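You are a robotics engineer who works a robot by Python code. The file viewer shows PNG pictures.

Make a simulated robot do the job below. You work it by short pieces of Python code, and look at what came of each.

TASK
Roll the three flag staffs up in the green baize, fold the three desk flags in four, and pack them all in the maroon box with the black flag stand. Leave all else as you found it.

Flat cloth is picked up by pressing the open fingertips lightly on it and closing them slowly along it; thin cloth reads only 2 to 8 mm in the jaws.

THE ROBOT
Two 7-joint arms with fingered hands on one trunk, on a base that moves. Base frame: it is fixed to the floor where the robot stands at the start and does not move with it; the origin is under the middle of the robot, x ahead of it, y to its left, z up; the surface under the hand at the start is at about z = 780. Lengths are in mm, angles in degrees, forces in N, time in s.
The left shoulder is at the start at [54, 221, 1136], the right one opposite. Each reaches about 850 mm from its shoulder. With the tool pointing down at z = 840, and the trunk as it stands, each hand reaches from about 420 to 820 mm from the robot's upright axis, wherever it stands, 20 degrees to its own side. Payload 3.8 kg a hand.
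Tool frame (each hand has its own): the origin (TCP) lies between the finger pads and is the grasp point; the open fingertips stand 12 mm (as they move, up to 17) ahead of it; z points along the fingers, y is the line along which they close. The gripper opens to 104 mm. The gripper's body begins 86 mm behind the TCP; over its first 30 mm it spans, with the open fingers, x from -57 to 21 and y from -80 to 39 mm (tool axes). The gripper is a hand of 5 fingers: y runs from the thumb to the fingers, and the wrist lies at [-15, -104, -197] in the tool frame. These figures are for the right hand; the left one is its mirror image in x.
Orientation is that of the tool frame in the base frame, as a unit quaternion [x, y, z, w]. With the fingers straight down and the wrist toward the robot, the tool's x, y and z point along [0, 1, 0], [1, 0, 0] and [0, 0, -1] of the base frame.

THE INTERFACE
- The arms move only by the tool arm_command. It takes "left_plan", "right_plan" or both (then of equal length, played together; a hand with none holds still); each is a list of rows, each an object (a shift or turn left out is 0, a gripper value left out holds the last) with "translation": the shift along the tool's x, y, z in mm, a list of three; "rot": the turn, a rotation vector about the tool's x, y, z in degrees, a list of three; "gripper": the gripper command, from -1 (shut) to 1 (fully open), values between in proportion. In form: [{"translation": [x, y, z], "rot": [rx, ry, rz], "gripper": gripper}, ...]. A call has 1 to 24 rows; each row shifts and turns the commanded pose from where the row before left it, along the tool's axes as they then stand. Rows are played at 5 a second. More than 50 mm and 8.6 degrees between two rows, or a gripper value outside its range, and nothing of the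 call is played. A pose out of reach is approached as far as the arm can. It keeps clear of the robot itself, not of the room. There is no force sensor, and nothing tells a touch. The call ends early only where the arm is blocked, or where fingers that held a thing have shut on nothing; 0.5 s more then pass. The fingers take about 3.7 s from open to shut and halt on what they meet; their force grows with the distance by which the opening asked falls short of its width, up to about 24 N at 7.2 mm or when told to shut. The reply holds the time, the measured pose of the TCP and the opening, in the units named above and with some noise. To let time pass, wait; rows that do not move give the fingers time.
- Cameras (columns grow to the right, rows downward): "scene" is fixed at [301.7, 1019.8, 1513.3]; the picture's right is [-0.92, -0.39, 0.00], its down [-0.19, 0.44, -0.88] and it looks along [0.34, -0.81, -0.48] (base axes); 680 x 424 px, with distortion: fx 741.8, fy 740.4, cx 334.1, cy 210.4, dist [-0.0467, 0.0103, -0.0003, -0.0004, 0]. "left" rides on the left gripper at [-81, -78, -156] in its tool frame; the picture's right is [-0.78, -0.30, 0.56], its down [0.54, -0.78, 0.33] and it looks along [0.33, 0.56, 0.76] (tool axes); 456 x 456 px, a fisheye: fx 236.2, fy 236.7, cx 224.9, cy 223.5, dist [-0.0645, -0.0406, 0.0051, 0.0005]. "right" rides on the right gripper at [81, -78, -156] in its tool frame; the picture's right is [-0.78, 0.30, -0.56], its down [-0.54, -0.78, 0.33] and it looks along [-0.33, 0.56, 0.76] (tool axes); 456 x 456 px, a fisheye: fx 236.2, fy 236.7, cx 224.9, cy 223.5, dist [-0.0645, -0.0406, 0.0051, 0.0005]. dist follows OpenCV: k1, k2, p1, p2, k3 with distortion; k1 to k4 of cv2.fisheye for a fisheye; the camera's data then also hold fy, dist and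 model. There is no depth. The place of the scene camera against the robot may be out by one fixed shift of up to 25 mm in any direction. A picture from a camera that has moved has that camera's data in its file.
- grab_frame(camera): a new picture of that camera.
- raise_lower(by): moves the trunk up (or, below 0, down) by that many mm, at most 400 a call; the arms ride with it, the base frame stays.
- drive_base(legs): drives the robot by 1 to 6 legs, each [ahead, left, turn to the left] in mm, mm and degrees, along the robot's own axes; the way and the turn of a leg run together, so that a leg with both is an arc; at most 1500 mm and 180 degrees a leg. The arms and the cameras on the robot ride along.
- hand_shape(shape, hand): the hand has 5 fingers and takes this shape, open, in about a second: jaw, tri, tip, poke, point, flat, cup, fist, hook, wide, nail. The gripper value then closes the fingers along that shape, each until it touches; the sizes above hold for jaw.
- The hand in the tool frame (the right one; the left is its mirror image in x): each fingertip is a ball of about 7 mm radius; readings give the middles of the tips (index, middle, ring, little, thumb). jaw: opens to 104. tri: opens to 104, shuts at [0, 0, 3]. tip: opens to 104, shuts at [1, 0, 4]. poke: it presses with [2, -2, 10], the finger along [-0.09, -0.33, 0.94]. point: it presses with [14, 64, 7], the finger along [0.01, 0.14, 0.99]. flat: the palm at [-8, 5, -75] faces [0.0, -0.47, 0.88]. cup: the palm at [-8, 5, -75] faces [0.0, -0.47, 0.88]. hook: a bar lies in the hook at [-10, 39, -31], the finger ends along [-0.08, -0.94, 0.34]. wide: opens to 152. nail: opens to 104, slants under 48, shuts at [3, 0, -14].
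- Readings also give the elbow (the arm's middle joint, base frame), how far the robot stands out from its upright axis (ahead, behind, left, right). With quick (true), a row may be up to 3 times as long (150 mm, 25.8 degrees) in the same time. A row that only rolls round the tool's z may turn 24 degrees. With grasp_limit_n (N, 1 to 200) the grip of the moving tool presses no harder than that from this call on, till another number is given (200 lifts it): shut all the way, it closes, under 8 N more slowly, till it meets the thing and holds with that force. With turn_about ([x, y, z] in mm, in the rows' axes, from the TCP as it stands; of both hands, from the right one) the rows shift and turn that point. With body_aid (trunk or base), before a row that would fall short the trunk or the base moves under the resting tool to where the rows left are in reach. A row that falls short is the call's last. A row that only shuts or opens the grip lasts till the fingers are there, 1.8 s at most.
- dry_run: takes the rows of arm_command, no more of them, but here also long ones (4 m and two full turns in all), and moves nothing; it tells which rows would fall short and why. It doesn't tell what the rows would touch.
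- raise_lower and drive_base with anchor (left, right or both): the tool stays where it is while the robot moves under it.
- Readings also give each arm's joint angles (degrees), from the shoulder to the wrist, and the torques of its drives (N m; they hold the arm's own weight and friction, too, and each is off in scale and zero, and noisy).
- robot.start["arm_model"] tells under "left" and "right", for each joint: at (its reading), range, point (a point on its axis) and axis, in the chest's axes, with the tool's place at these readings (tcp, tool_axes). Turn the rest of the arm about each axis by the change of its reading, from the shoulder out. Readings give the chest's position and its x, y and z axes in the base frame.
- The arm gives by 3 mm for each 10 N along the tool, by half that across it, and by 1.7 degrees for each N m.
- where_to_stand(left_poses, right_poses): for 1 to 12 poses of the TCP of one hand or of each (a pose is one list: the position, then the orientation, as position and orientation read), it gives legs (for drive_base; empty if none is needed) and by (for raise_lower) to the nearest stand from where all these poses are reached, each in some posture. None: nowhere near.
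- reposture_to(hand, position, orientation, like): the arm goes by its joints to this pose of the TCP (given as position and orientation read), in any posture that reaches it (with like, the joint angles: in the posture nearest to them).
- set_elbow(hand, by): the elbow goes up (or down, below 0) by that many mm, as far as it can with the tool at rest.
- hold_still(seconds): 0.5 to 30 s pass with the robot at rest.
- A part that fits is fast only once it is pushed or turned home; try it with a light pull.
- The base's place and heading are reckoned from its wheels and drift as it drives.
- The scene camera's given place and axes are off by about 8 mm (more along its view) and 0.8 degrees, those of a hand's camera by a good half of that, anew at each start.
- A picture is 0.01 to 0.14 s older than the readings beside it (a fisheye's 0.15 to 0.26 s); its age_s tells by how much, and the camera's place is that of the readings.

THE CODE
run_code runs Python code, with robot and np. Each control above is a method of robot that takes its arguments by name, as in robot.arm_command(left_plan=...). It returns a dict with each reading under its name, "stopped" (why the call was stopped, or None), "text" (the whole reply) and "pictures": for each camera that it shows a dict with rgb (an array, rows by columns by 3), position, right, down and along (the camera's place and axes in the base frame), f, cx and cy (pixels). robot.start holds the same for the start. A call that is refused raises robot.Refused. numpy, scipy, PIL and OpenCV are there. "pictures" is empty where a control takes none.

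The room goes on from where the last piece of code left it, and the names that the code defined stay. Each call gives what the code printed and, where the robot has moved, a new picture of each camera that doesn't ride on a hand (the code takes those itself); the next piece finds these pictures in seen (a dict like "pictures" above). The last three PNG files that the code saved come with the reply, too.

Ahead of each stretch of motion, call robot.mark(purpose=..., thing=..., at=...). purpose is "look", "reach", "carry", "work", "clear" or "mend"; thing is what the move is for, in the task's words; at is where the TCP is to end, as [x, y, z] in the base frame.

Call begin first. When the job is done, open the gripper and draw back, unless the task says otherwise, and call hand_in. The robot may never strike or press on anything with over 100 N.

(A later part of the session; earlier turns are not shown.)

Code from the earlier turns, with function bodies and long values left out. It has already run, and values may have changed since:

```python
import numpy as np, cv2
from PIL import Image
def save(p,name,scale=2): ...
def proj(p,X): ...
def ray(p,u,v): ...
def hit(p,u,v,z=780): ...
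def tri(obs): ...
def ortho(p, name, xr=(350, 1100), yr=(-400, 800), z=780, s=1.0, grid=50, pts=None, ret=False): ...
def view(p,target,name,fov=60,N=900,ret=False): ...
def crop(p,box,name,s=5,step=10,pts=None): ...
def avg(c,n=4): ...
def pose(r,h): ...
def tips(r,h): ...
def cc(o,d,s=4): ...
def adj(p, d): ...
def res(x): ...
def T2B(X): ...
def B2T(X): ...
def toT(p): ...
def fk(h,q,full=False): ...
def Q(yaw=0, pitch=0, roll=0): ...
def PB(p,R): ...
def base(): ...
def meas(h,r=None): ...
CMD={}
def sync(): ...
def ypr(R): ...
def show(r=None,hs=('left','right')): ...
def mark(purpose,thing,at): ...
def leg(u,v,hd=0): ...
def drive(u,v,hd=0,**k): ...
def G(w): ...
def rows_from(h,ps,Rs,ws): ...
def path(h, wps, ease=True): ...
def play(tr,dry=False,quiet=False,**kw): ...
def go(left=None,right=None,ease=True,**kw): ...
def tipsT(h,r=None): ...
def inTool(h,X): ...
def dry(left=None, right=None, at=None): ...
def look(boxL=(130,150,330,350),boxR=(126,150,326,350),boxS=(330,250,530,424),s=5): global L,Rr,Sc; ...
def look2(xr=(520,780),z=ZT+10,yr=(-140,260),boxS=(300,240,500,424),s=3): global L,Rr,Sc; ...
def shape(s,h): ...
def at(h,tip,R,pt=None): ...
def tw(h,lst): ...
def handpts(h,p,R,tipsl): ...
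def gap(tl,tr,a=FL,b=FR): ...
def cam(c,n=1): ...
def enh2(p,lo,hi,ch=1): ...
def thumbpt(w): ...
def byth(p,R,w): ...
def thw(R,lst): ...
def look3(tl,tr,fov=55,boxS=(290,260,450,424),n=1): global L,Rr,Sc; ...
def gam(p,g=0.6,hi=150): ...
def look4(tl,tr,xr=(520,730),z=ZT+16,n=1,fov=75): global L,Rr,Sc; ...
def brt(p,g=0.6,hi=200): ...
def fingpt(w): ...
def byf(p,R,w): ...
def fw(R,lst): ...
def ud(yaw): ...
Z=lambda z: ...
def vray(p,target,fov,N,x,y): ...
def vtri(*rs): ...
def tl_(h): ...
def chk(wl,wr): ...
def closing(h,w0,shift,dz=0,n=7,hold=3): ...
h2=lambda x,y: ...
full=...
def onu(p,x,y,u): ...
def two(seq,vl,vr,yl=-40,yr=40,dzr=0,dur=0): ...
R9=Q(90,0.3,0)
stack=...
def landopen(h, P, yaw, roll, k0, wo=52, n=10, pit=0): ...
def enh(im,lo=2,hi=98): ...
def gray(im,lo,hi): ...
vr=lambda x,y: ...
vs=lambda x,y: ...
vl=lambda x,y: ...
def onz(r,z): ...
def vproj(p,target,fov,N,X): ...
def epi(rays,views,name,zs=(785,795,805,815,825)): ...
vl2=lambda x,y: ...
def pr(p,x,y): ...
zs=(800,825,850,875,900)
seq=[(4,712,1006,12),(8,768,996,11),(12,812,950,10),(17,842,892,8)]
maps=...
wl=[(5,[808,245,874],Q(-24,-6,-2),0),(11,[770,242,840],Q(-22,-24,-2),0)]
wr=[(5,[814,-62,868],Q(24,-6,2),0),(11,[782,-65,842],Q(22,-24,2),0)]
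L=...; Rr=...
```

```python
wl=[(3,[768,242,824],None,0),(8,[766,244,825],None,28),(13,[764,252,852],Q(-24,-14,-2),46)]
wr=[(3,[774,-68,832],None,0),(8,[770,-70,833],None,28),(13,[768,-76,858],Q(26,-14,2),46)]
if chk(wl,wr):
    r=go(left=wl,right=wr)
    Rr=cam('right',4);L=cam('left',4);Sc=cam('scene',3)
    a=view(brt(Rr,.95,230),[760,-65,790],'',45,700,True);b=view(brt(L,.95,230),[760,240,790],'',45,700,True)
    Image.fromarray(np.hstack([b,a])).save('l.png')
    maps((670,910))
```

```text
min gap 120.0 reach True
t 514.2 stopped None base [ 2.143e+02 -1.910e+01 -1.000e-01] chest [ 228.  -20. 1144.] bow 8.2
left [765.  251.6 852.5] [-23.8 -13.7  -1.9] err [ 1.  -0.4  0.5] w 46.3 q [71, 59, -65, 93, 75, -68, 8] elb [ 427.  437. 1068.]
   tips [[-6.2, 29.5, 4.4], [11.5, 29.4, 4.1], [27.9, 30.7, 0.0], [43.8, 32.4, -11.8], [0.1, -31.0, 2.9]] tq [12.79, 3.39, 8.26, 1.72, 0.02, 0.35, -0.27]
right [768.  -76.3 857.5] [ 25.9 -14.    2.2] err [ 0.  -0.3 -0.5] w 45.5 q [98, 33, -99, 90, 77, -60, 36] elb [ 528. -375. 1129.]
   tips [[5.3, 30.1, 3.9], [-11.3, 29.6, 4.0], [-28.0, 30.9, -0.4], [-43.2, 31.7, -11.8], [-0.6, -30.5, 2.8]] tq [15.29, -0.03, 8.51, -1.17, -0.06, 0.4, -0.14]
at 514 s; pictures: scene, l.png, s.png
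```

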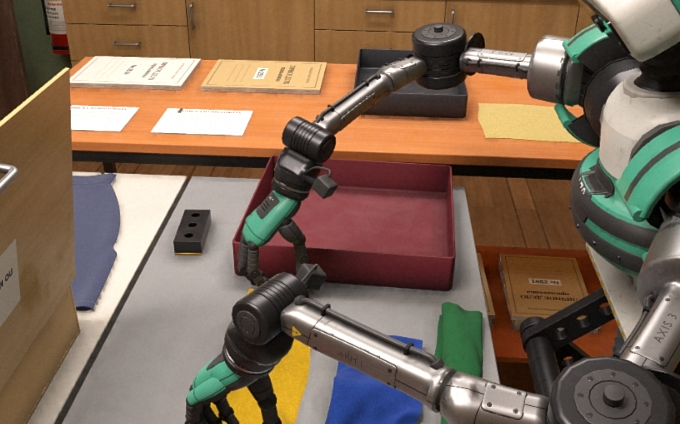

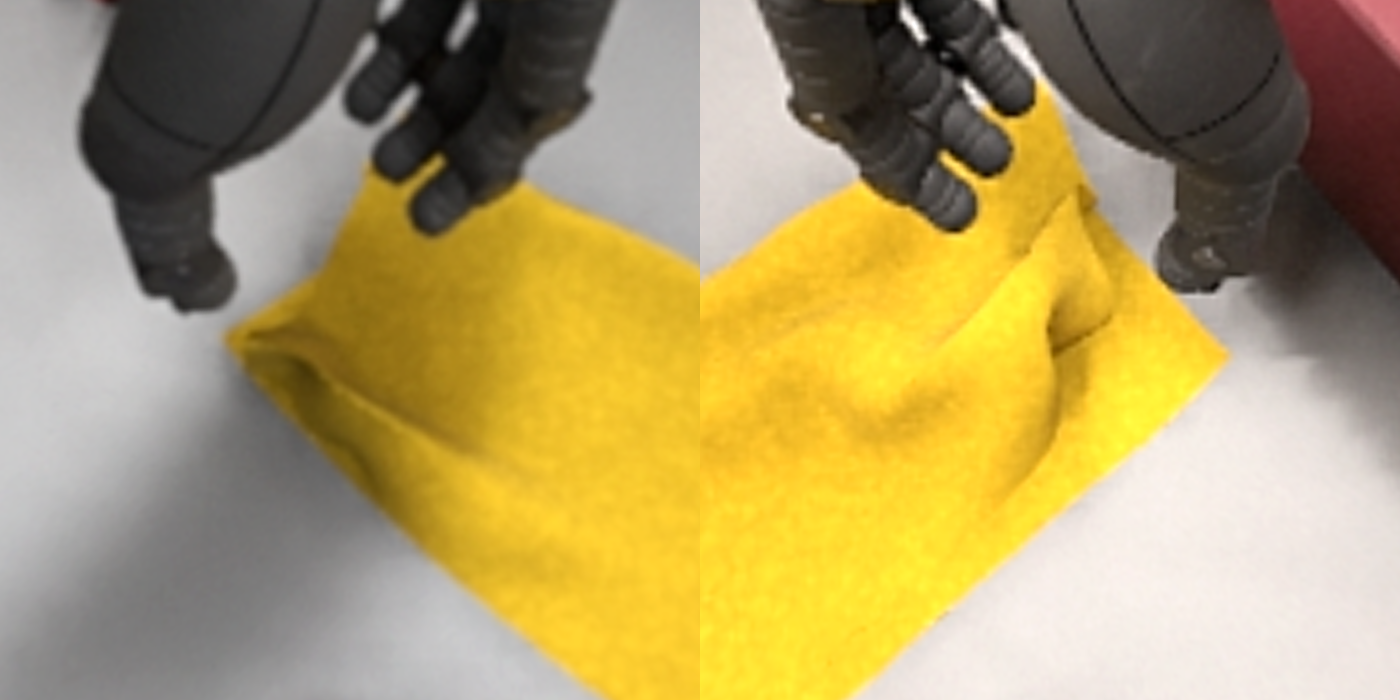

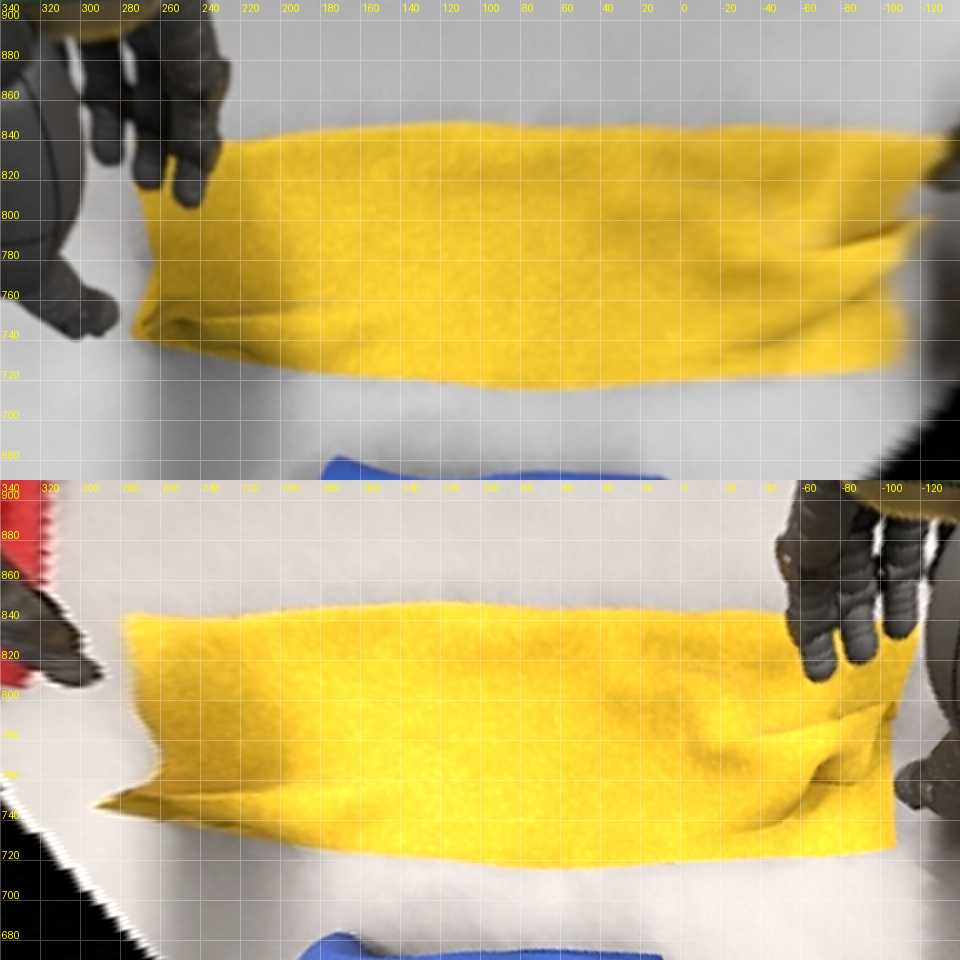

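```python
PLw=([775,420,930],Q(-20,6,-2))
dry(left=[PLw]*7,right=[([780,84,850],R9),([780,84,794],R9),([778,100,965],Q(90,4,0)),([778,150,975],Q(90,6,0)),([778,50,890],Q(90,16,0)),([778,-42,820],Q(90,26,0)),([778,-70,880],Q(90,18,0))])
wl=[(3,[766,280,885],Q(-22,-6,-2),48),(11,PLw[0],PLw[1],50)]
wr=[(7,[775,10,862],Q(64,-4,1),64),(14,[780,84,822],R9,72)]
if chk(wl,wr):
    mark('reach','yellow desk flag',[780,84,795])
    r=go(left=wl,right=wr)
    Rr=cam('right',3);L=cam('left',4)
    tp=tipsT('right')
    ortho(brt(Rr,.9,230),'r.png',(680,900),(-140,300),786,2.4,20,pts=[list(t) for t in tp]);full(L,'l.png')
```

```text
every row is in reach
--
min gap 180.0 reach True
t 518.0 stopped None base [ 2.143e+02 -1.910e+01 -1.000e-01] chest [ 228.  -20. 1144.] bow 8.2
left [775.1 421.2 930.3] [-20.    6.2  -2.1] err [0.1 1.2 0.3] w 49.7 q [63, 80, -54, 88, 100, -50, -20] elb [ 336.  485. 1111.]
   tips [[-6.1, 31.5, 2.9], [11.3, 32.6, 4.2], [28.2, 32.9, -0.6], [42.7, 34.1, -11.6], [-0.2, -33.1, 2.9]] tq [9.79, 8.11, 8.66, 0.83, 0.22, 0.7, -0.2]
right [781.4  83.  821.3] [89.9  0.4  0.2] err [ 1.4 -1.  -0.7] w 69.7 q [83, 5, -84, 52, 104, -58, -53] elb [ 551. -239. 1061.]
   tips [[6.2, 41.7, 4.0], [-11.1, 41.8, 2.9], [-28.4, 43.7, -0.2], [-43.1, 44.3, -12.9], [-0.2, -43.8, 3.3]] tq [16.85, -1.38, 6.72, 0.95, 0.73, 0.39, -0.12]
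at 518 s; pictures: scene, r.png, l.png
```

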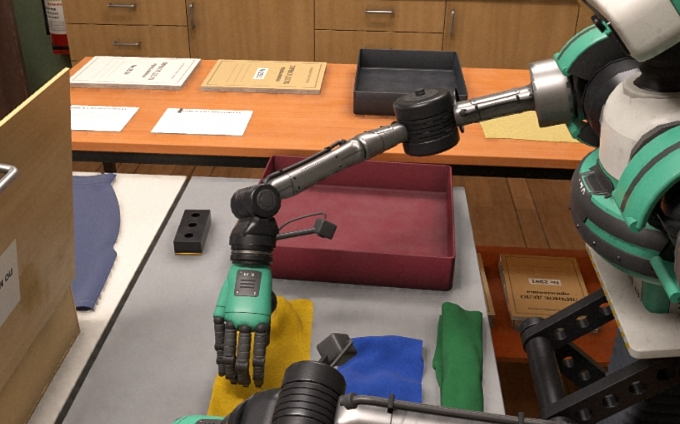

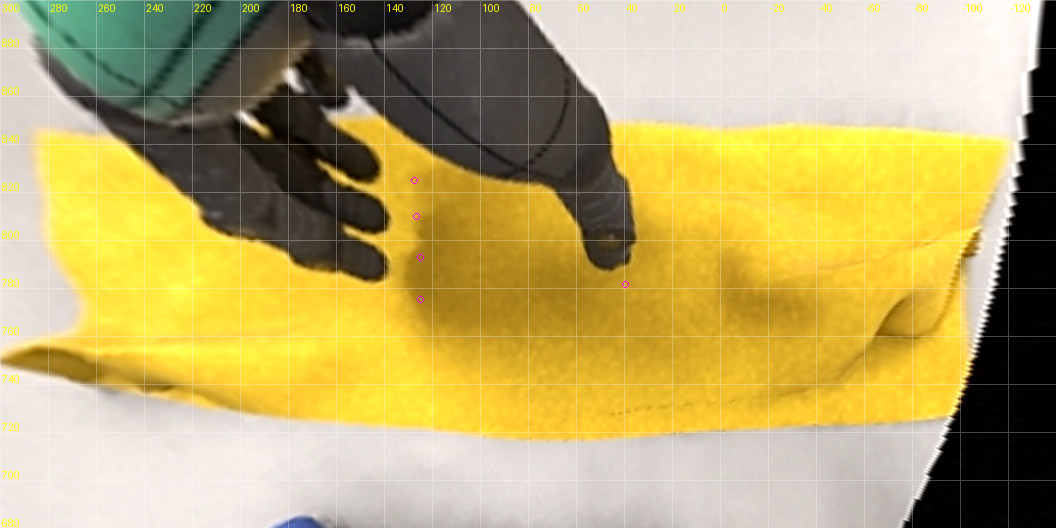

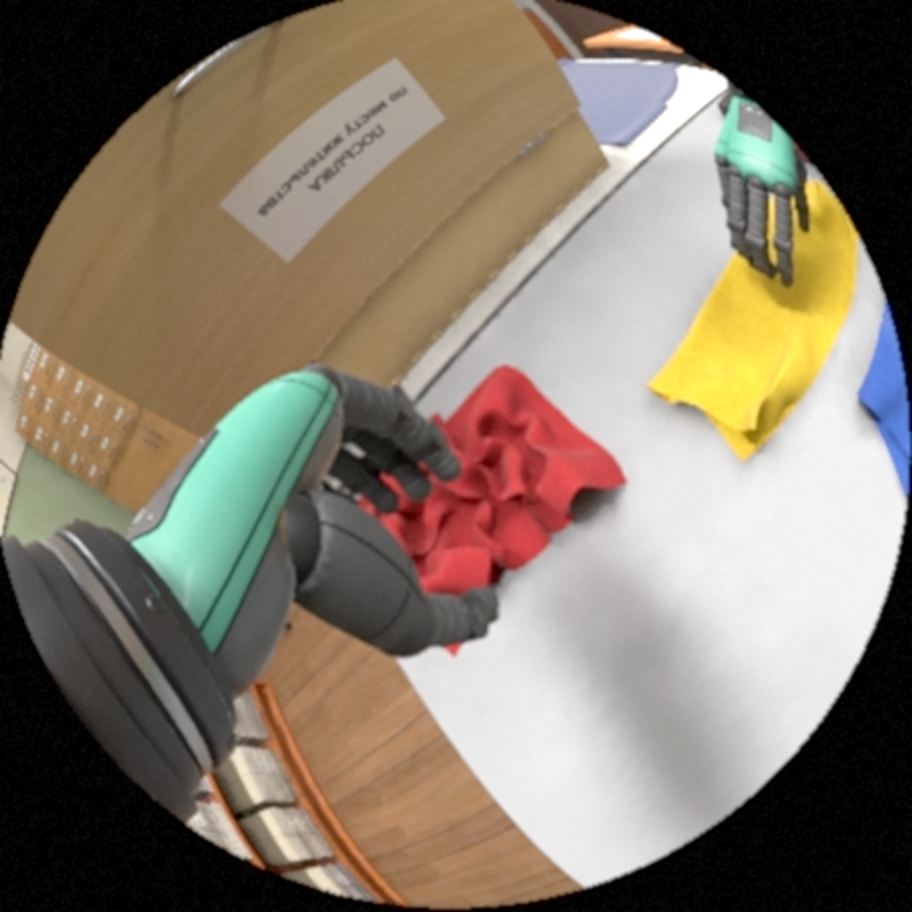

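```python
R91=Q(90,0.9,0)
P=np.array([779,87,795.])
r=go(right=[(4,P,R91,72)])
P[2]=meas('right')[0][2]-4.5
r=go(right=[(1,P,None,72),(12,P+Z(-.5),None,26)],ease=False)
Rr=cam('right',3);L=cam('left',2)
full(Rr,'r.png',.9);ortho(brt(Rr,.9,230),'l.png',(680,900),(-140,300),786,2.4,20)
```

```text
t 519.3 stopped None base [ 2.143e+02 -1.910e+01 -1.000e-01] chest [ 228.  -20. 1144.] bow 8.1
right [780.2  87.1 798.2] [89.9  0.7 -0.1] err [1.2 0.1 3.2] w 69.9 q [80, 4, -83, 48, 104, -57, -56] elb [ 547. -230. 1049.]
   tips [[6.2, 41.7, 4.0], [-11.1, 41.8, 2.9], [-28.4, 43.7, -0.2], [-43.1, 44.3, -12.9], [0.5, -45.5, 4.2]] tq [13.77, -0.62, 3.52, 0.93, 0.16, 0.24, -0.11]
t 524.5 stopped None base [ 2.143e+02 -1.910e+01 -1.000e-01] chest [ 228.  -20. 1144.] bow 8.1
right [780.6  88.1 797.7] [89.9  1.1 -0.1] err [1.6 1.1 4.5] w 24.3 q [80, 4, -83, 48, 104, -57, -56] elb [ 547. -230. 1048.]
   tips [[6.3, 18.7, 2.8], [-10.9, 18.1, 2.6], [-28.3, 14.9, 1.4], [-42.3, 16.4, -11.9], [0.7, -12.7, 0.5]] tq [13.84, -0.15, 2.97, -0.11, -0.22, -0.11, -0.11]
at 524 s; pictures: scene, r.png, l.png
```

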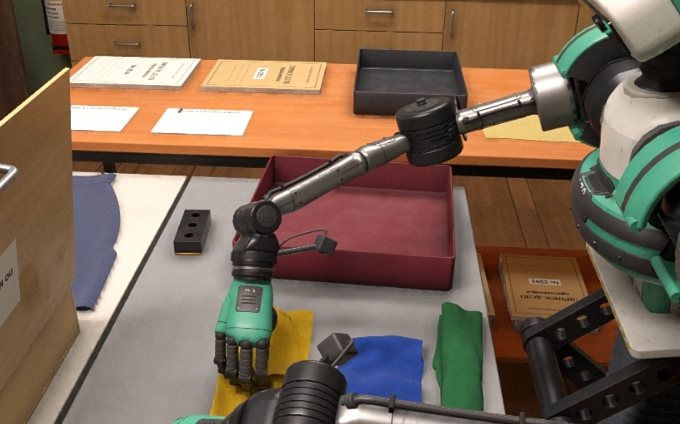

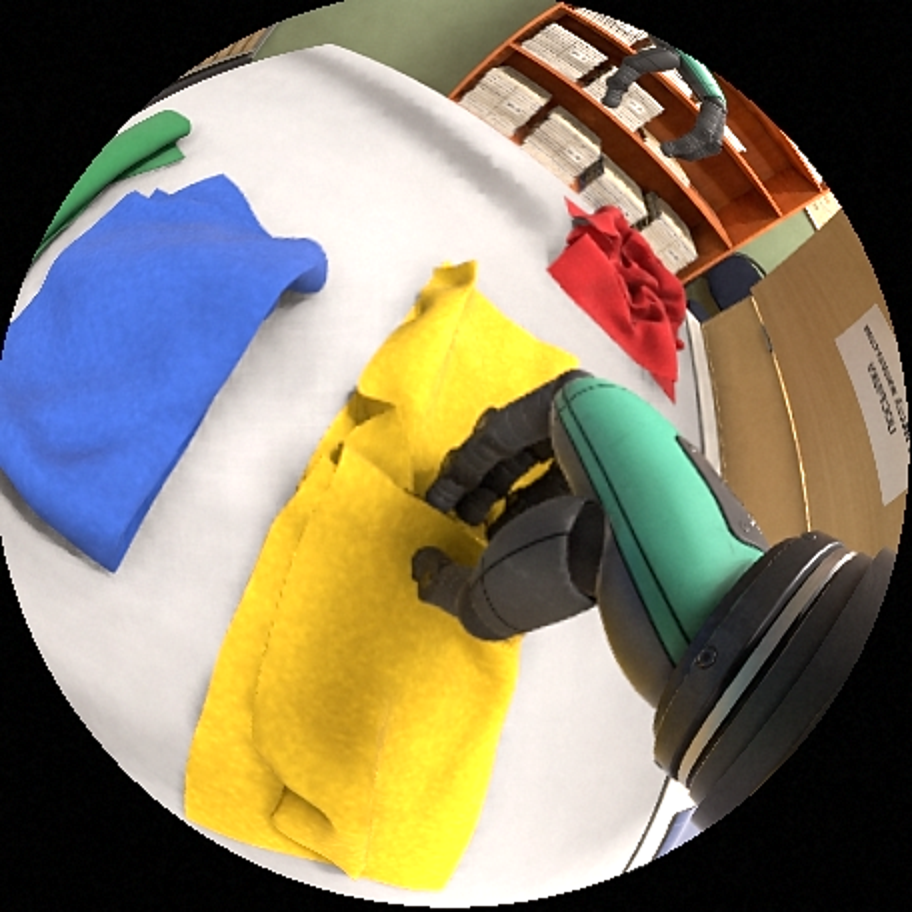

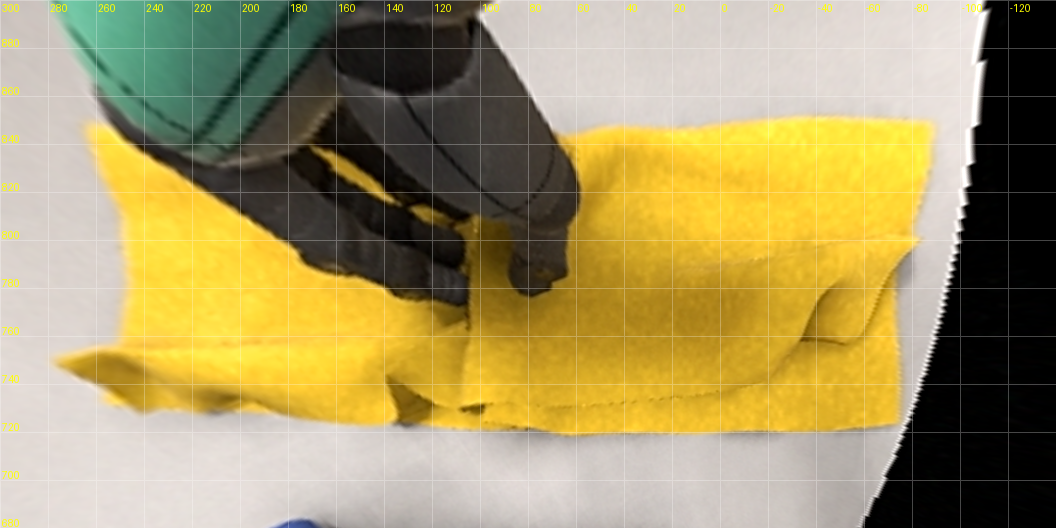

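```python
Rr=cam('right',8);L=cam('left',6)
a=view(brt(Rr,1.2,220),[760,95,792],'',36,800,True);b=view(brt(L,1.1,220),[770,95,795],'',24,800,True)
Image.fromarray(np.hstack([b,a])).save('l.png')
```

```text
at 524 s; pictures: l.png
```

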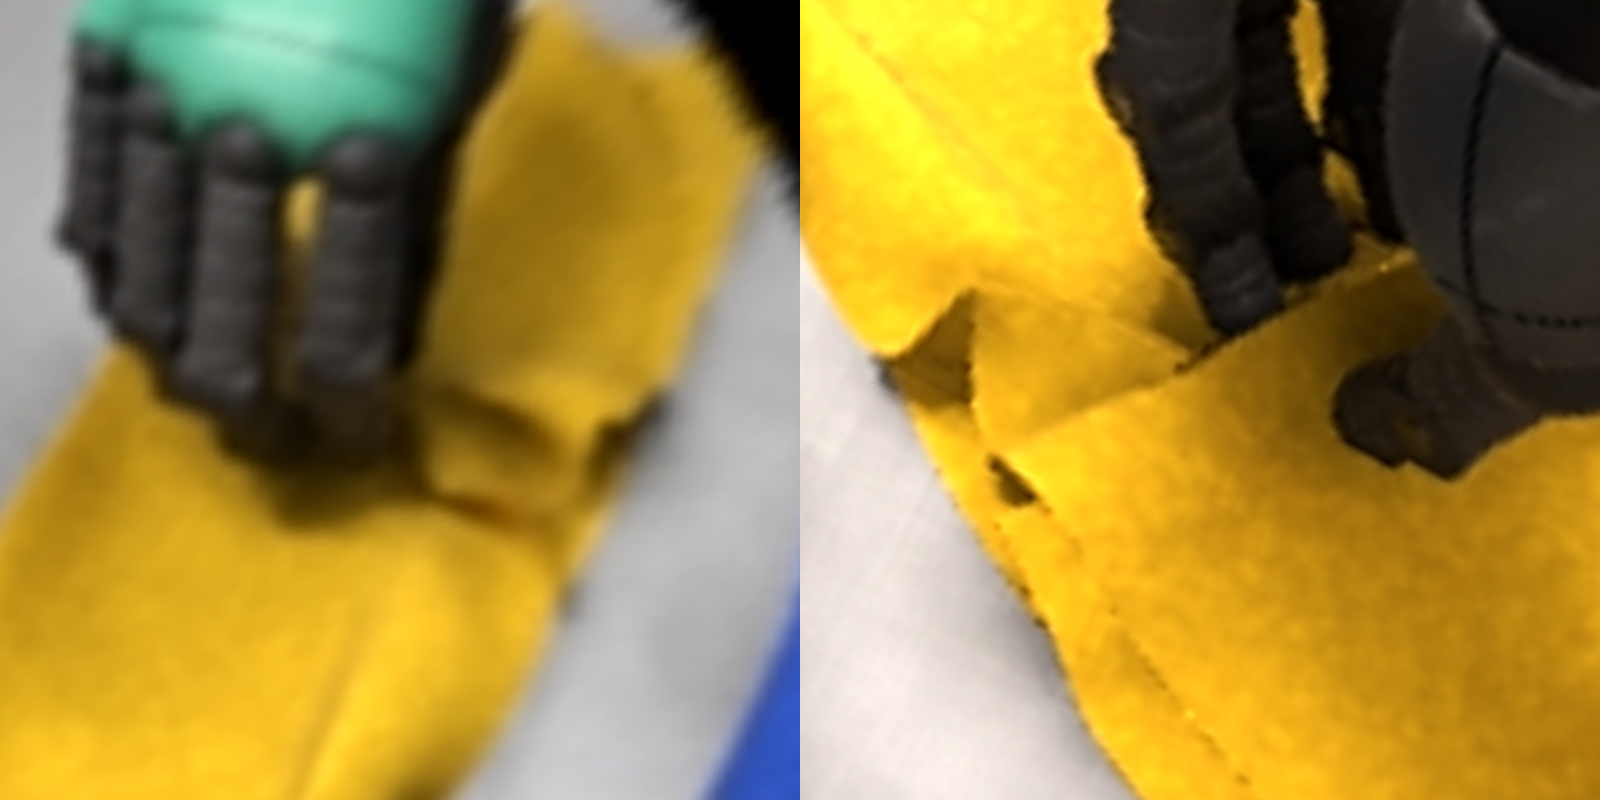

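```python
p,R=CMD['right']
mark('work','yellow desk flag',[778,90,890])
r=go(right=[(6,p+Z(.5),None,0),(8,None,None,0),(11,p+Z(22),None,0),(16,[778,89,870],Q(90,2,0),0)],grasp_limit_n=18)
Rr=cam('right',3);L=cam('left',3)
full(Rr,'r.png',.9);view(brt(L,.9,230),[780,90,820],'l.png',45,800)
```

```text
t 528.1 stopped None base [ 2.143e+02 -1.910e+01 -1.000e-01] chest [ 228.  -20. 1144.] bow 8.2
right [779.4  88.  870.1] [90.   1.8  0.1] err [ 1.4 -1.   0.1] w 9.6 q [87, 7, -82, 56, 105, -61, -50] elb [ 555. -248. 1081.]
   tips [[5.5, 12.7, 2.9], [-12.0, 11.5, 3.0], [-28.3, 8.0, 0.1], [-42.7, 9.8, -11.9], [0.5, -3.2, 0.3]] tq [17.82, -0.93, 7.13, 0.51, 0.66, 0.45, -0.07]
at 528 s; pictures: scene, r.png, l.png
```

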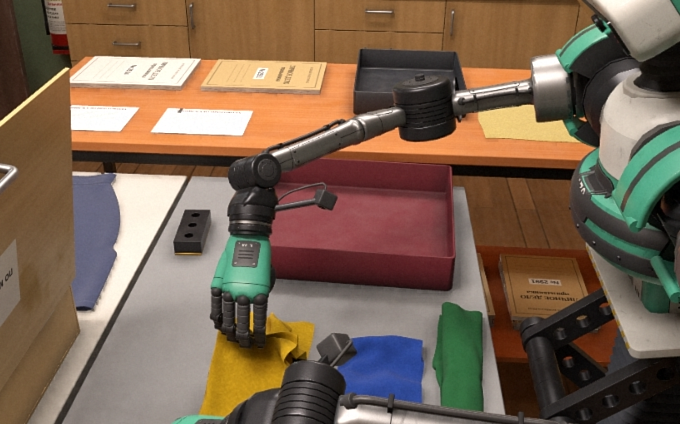

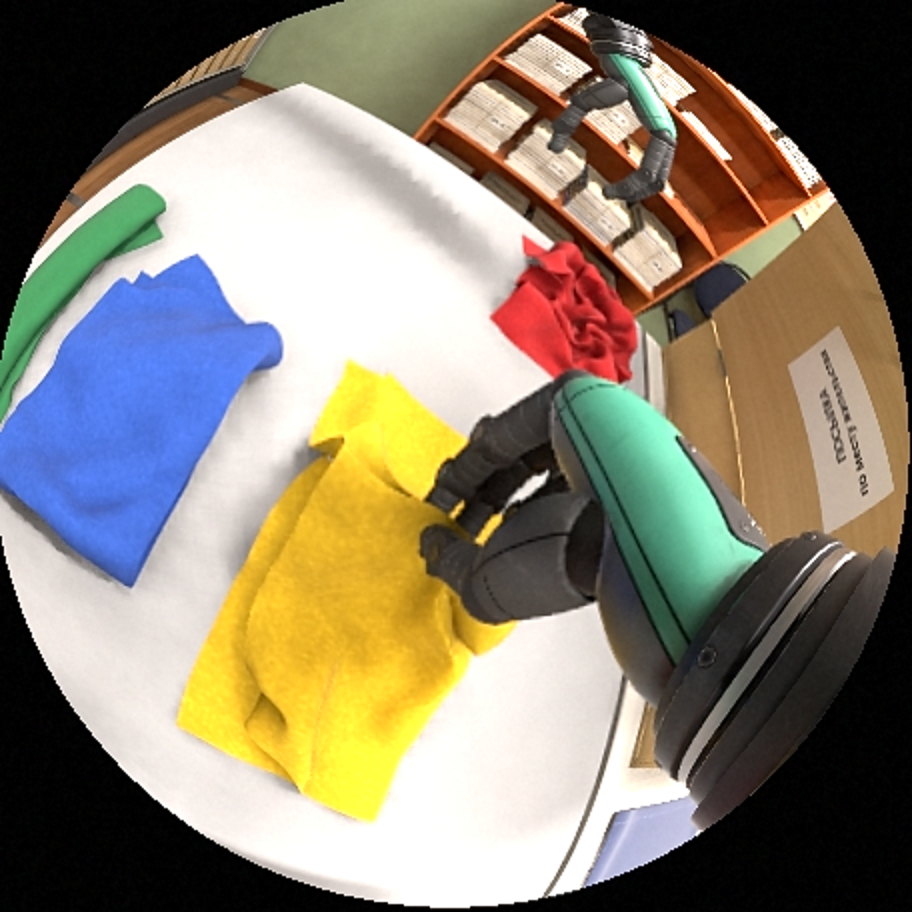

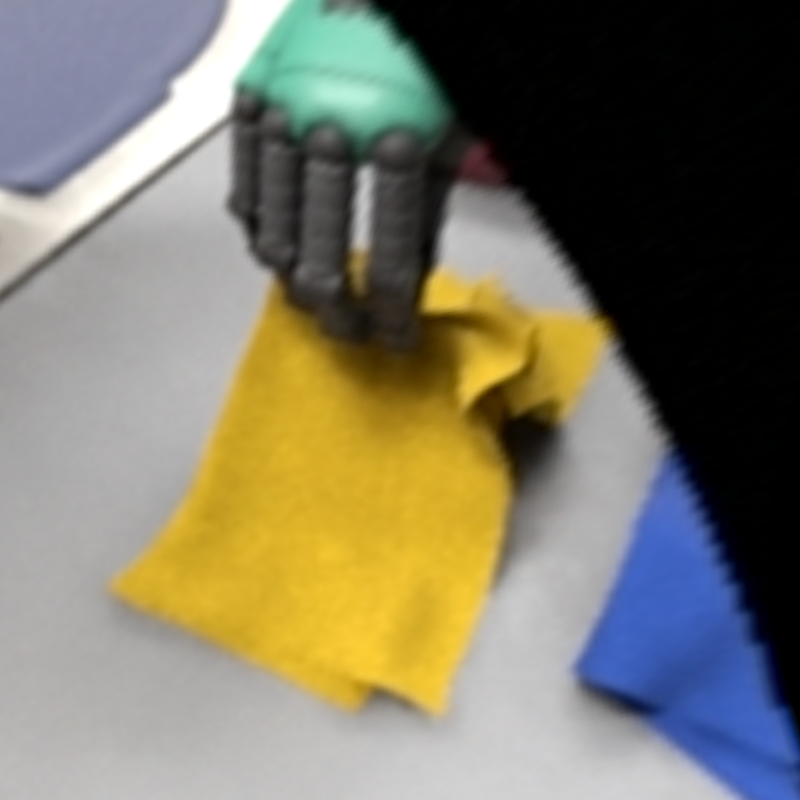

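```python
wr=[(5,[778,100,945],Q(90,4,0),0),(10,[778,160,985],Q(90,6,0),0)]
if chk(None,wr):
    mark('work','yellow desk flag',[778,160,985])
    r=go(right=wr)
    Rr=cam('right',3);L=cam('left',3);Sc=cam('scene',3)
    full(Rr,'r.png',.9);view(brt(L,.9,230),[780,160,890],'l.png',60,800);view(brt(Sc,.8),[780,160,900],'s.png',20,800)
```

```text
min gap 203.0 reach True
t 530.7 stopped None base [ 2.144e+02 -1.910e+01 -1.000e-01] chest [ 228.  -20. 1144.] bow 8.2
right [779.2 158.8 985. ] [90.   6.1  0.3] err [ 1.2 -1.2  0. ] w 7.7 q [99, -4, -82, 45, 115, -64, -47] elb [ 558. -193. 1142.]
   tips [[4.6, 12.3, 4.4], [-12.0, 11.5, 3.0], [-28.3, 8.0, 0.1], [-42.7, 9.8, -11.9], [0.5, -3.2, 0.3]] tq [17.29, 0.53, 6.42, 0.14, 0.61, 0.71, -0.08]
at 532 s; pictures: scene, r.png, l.png, s.png
```

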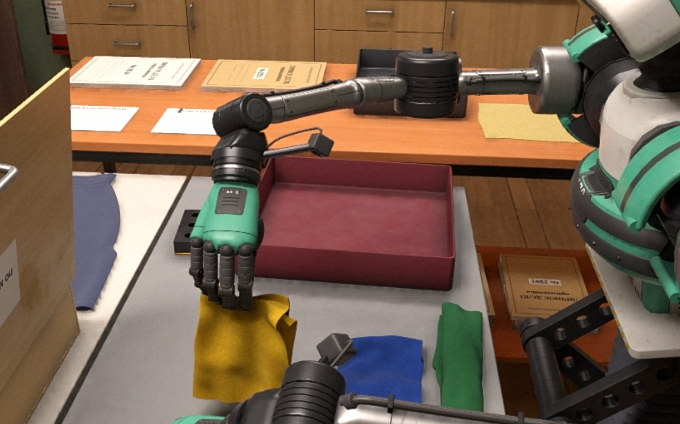

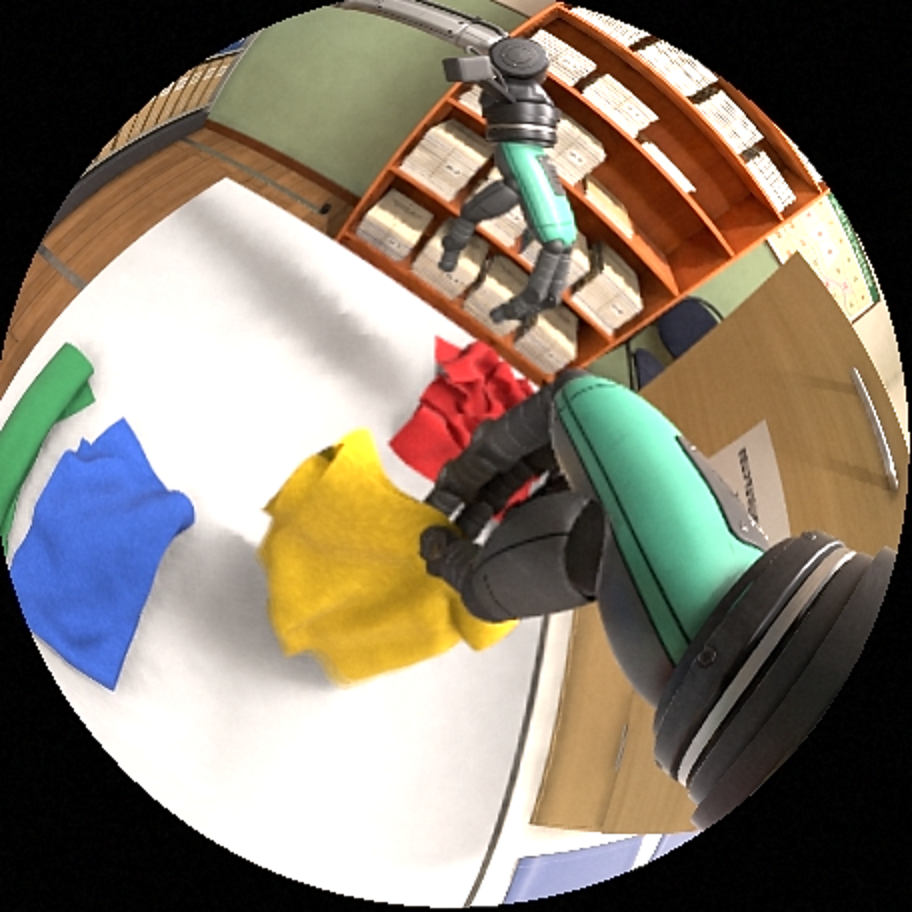

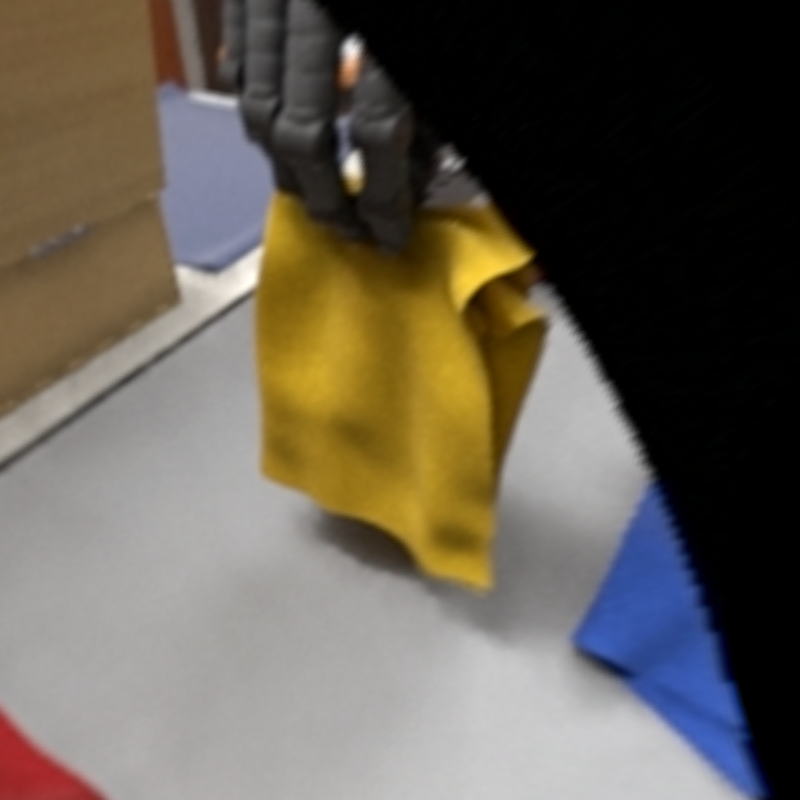

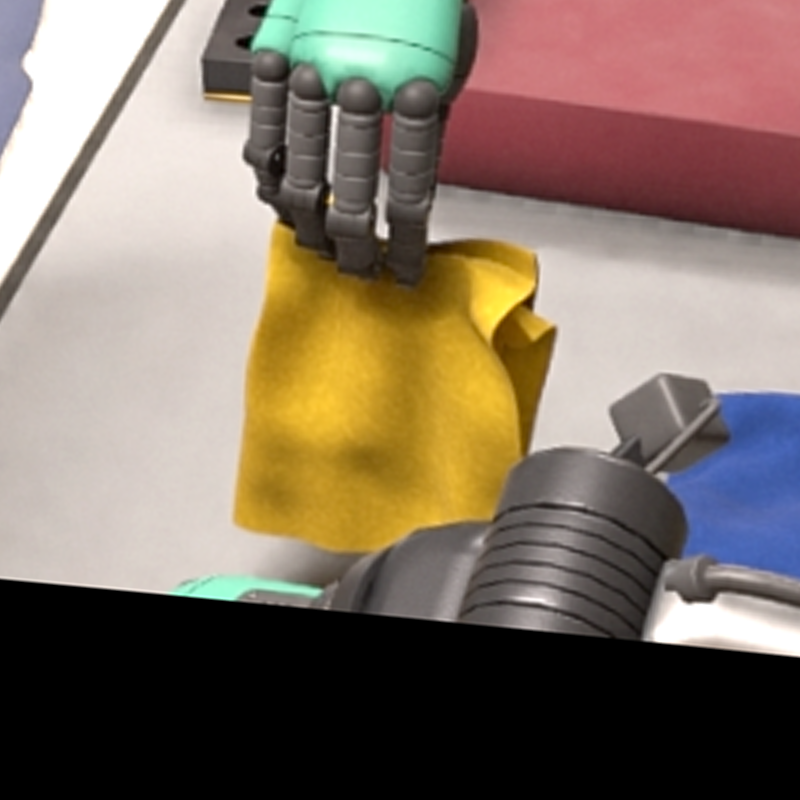

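```python
wr=[(3,[778,128,958],Q(90,9,0),0),(7,[778,68,935],Q(90,14,0),0),(12,[778,10,878],Q(90,21,0),0),(17,[778,-40,820],Q(90,27,0),0)]
if chk(None,wr):
    mark('work','yellow desk flag',[778,-40,820])
    r=go(right=wr)
    Rr=cam('right',2);L=cam('left',3);Sc=cam('scene',3)
    full(Rr,'r.png',.9);view(brt(L,.9,230),[780,40,800],'l.png',36,800);view(brt(Sc,.8),[780,20,810],'s.png',16,800)
```

```text
min gap 211.0 reach True
t 535.9 stopped None base [ 2.144e+02 -1.910e+01 -1.000e-01] chest [ 228.  -20. 1144.] bow 8.2
right [778.9 -40.7 819.8] [89.7 27.1  0.1] err [ 0.9 -0.7 -0.2] w 5.9 q [67, 30, -68, 64, 128, -59, -84] elb [ 501. -363. 1007.]
   tips [[5.6, 11.5, 4.0], [-10.9, 10.5, 3.5], [-28.4, 6.1, -0.3], [-42.7, 8.4, -12.2], [2.2, -2.1, 0.5]] tq [16.31, 1.34, 6.74, 2.72, 1.01, 0.19, -0.03]
at 536 s; pictures: scene, r.png, l.png, s.png
```

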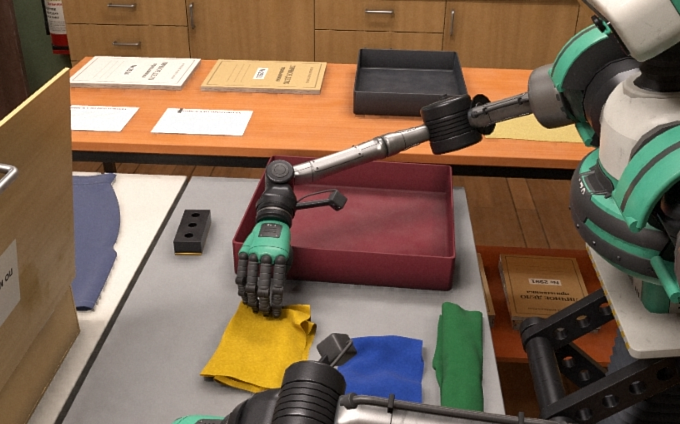

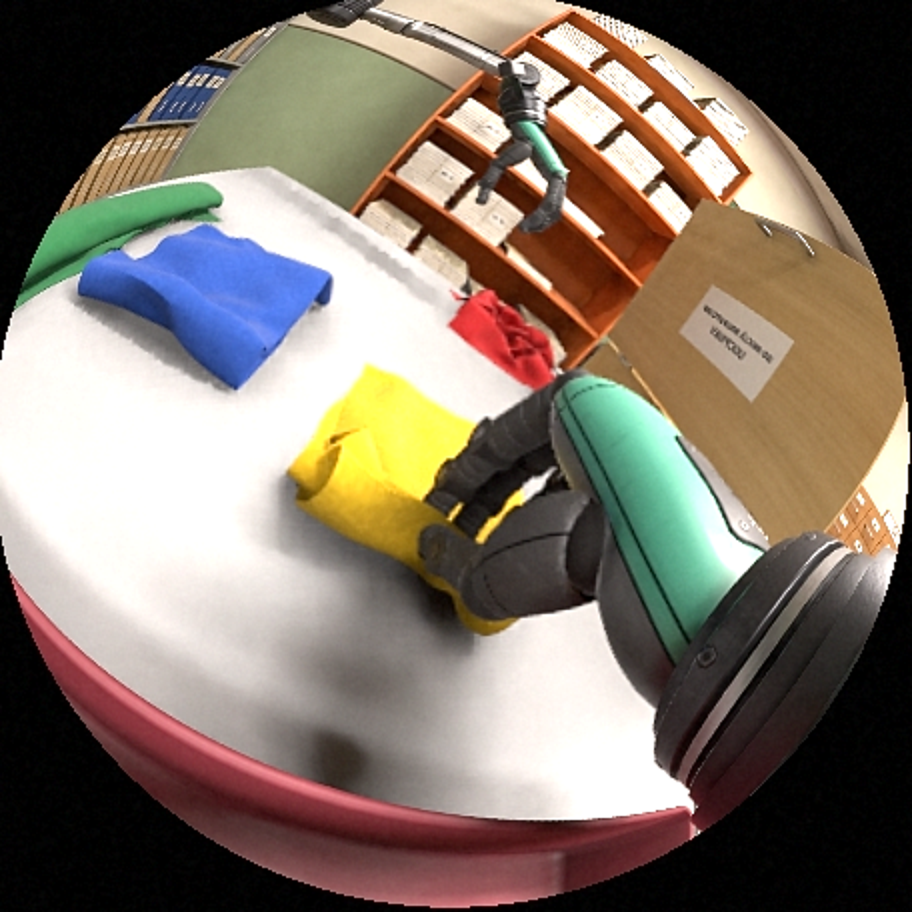

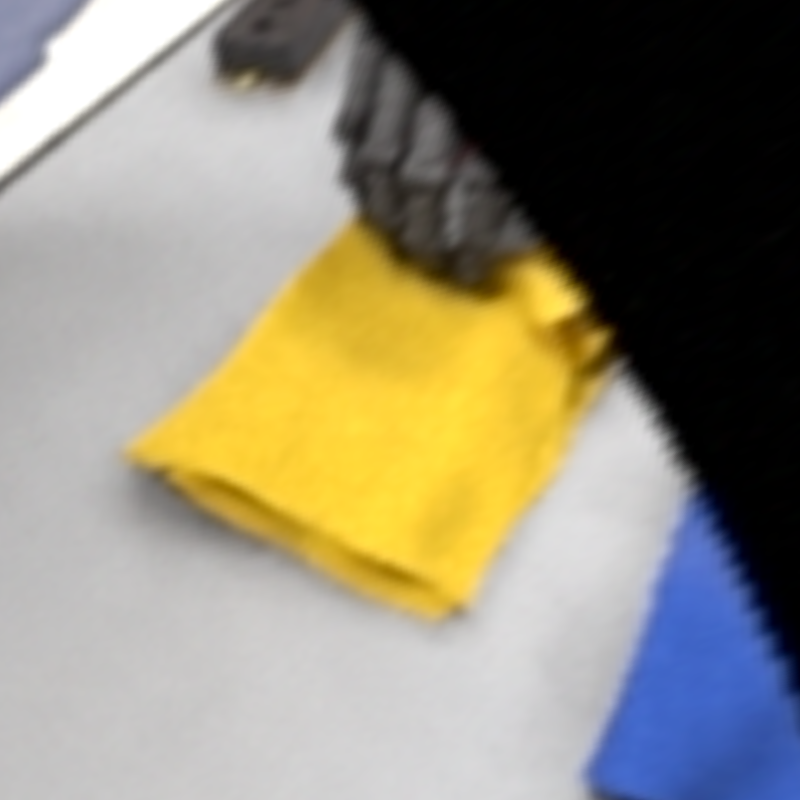

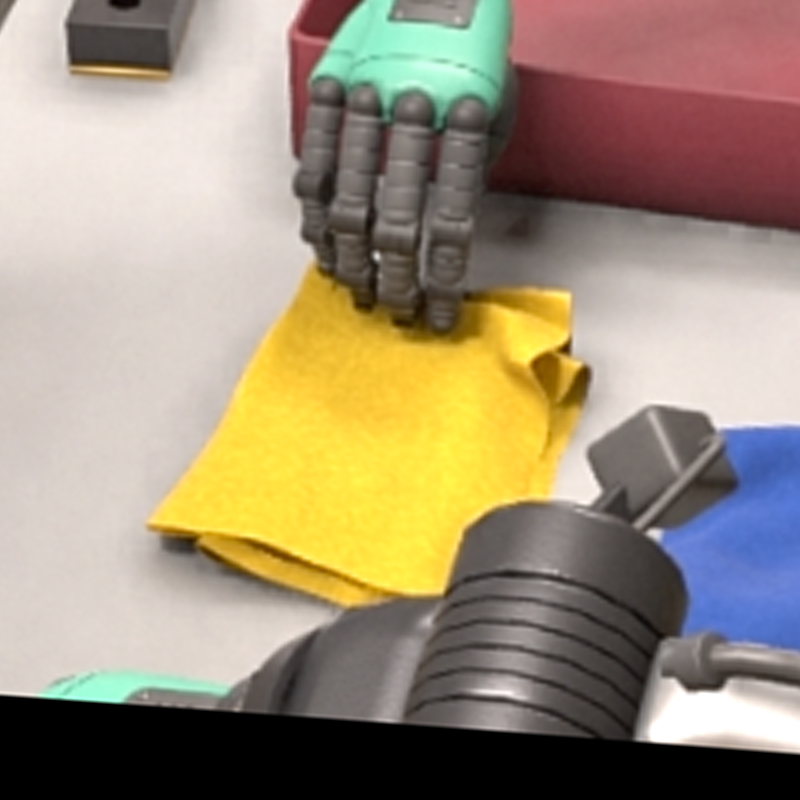

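```python
wr=[(6,[778,-42,822],None,32),(10,[778,-62,842],Q(90,24,0),44),(15,[772,-66,900],Q(82,14,0),50)]
if chk(None,wr):
    mark('clear','yellow desk flag',[772,-66,900])
    r=go(right=wr)
    Rr=cam('right',4);L=cam('left',4);Sc=cam('scene',4)
    ortho(brt(Rr,1,230),'r.png',(680,900),(-110,190),790,3,20);view(brt(L,.9,230),[780,40,800],'l.png',30,800);view(brt(Sc,.8),[780,40,800],'s.png',14,800)
```

```text
min gap 426.0 reach True
t 540.7 stopped None base [ 2.143e+02 -1.910e+01 -1.000e-01] chest [ 229.  -20. 1143.] bow 8.2
right [772.8 -67.1 900.5] [81.6 14.3  0. ] err [ 0.8 -1.1  0.5] w 48.5 q [80, 41, -76, 83, 115, -54, -54] elb [ 498. -410. 1069.]
   tips [[5.4, 31.6, 3.9], [-11.1, 32.0, 3.7], [-27.2, 32.0, 0.2], [-43.6, 34.0, -12.2], [-0.2, -32.7, 3.1]] tq [15.36, 0.84, 8.62, 0.62, 0.85, 0.5, -0.13]
at 541 s; pictures: scene, r.png, l.png, s.png
```

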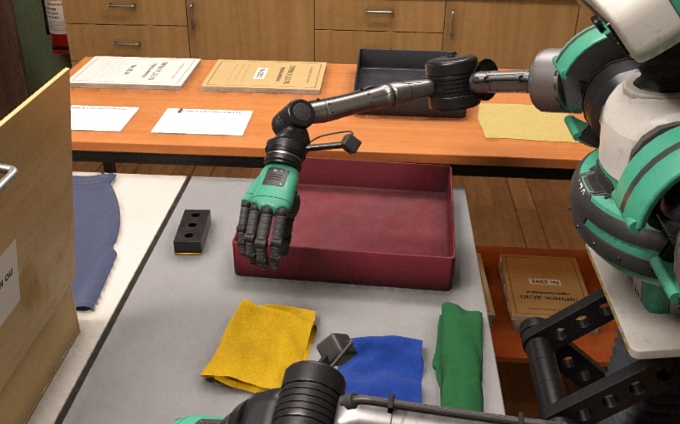

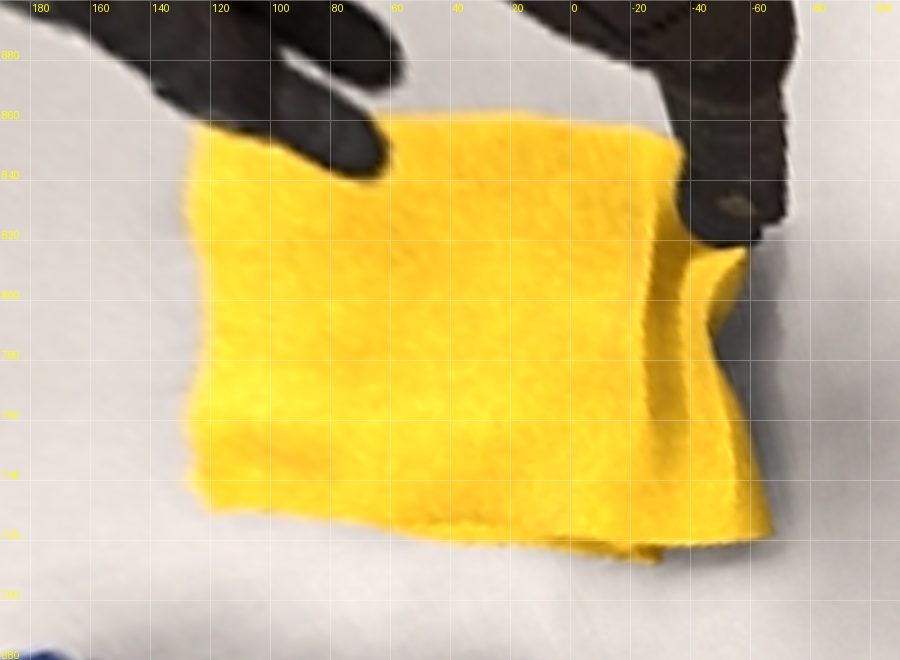

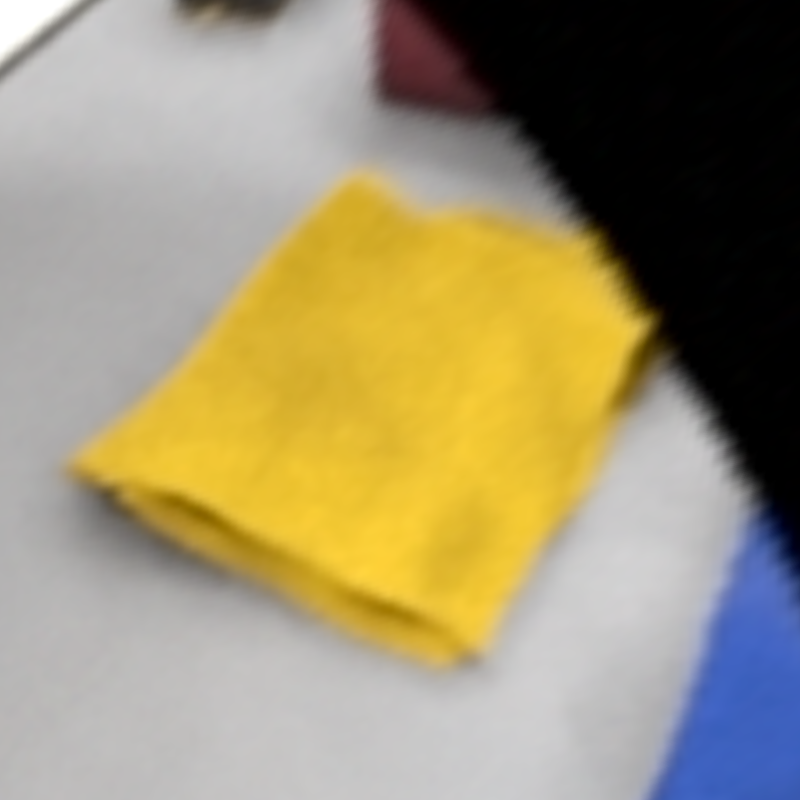

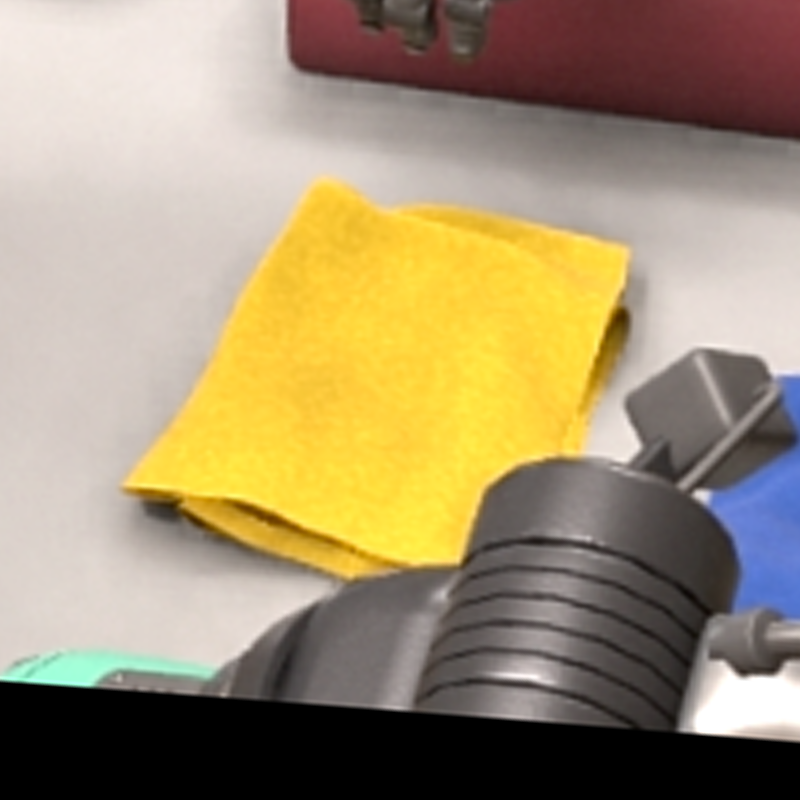

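```python
full(Rr,'r.png',.8)
ortho(brt(L,.8,200),'l.png',(770,1040),(290,580),788,3.2,20)
ortho(brt(Rr,.8,200),'s.png',(-500,2000),(400,2900),0,0.36,250)
```

```text
at 541 s; pictures: r.png, l.png, s.png
```

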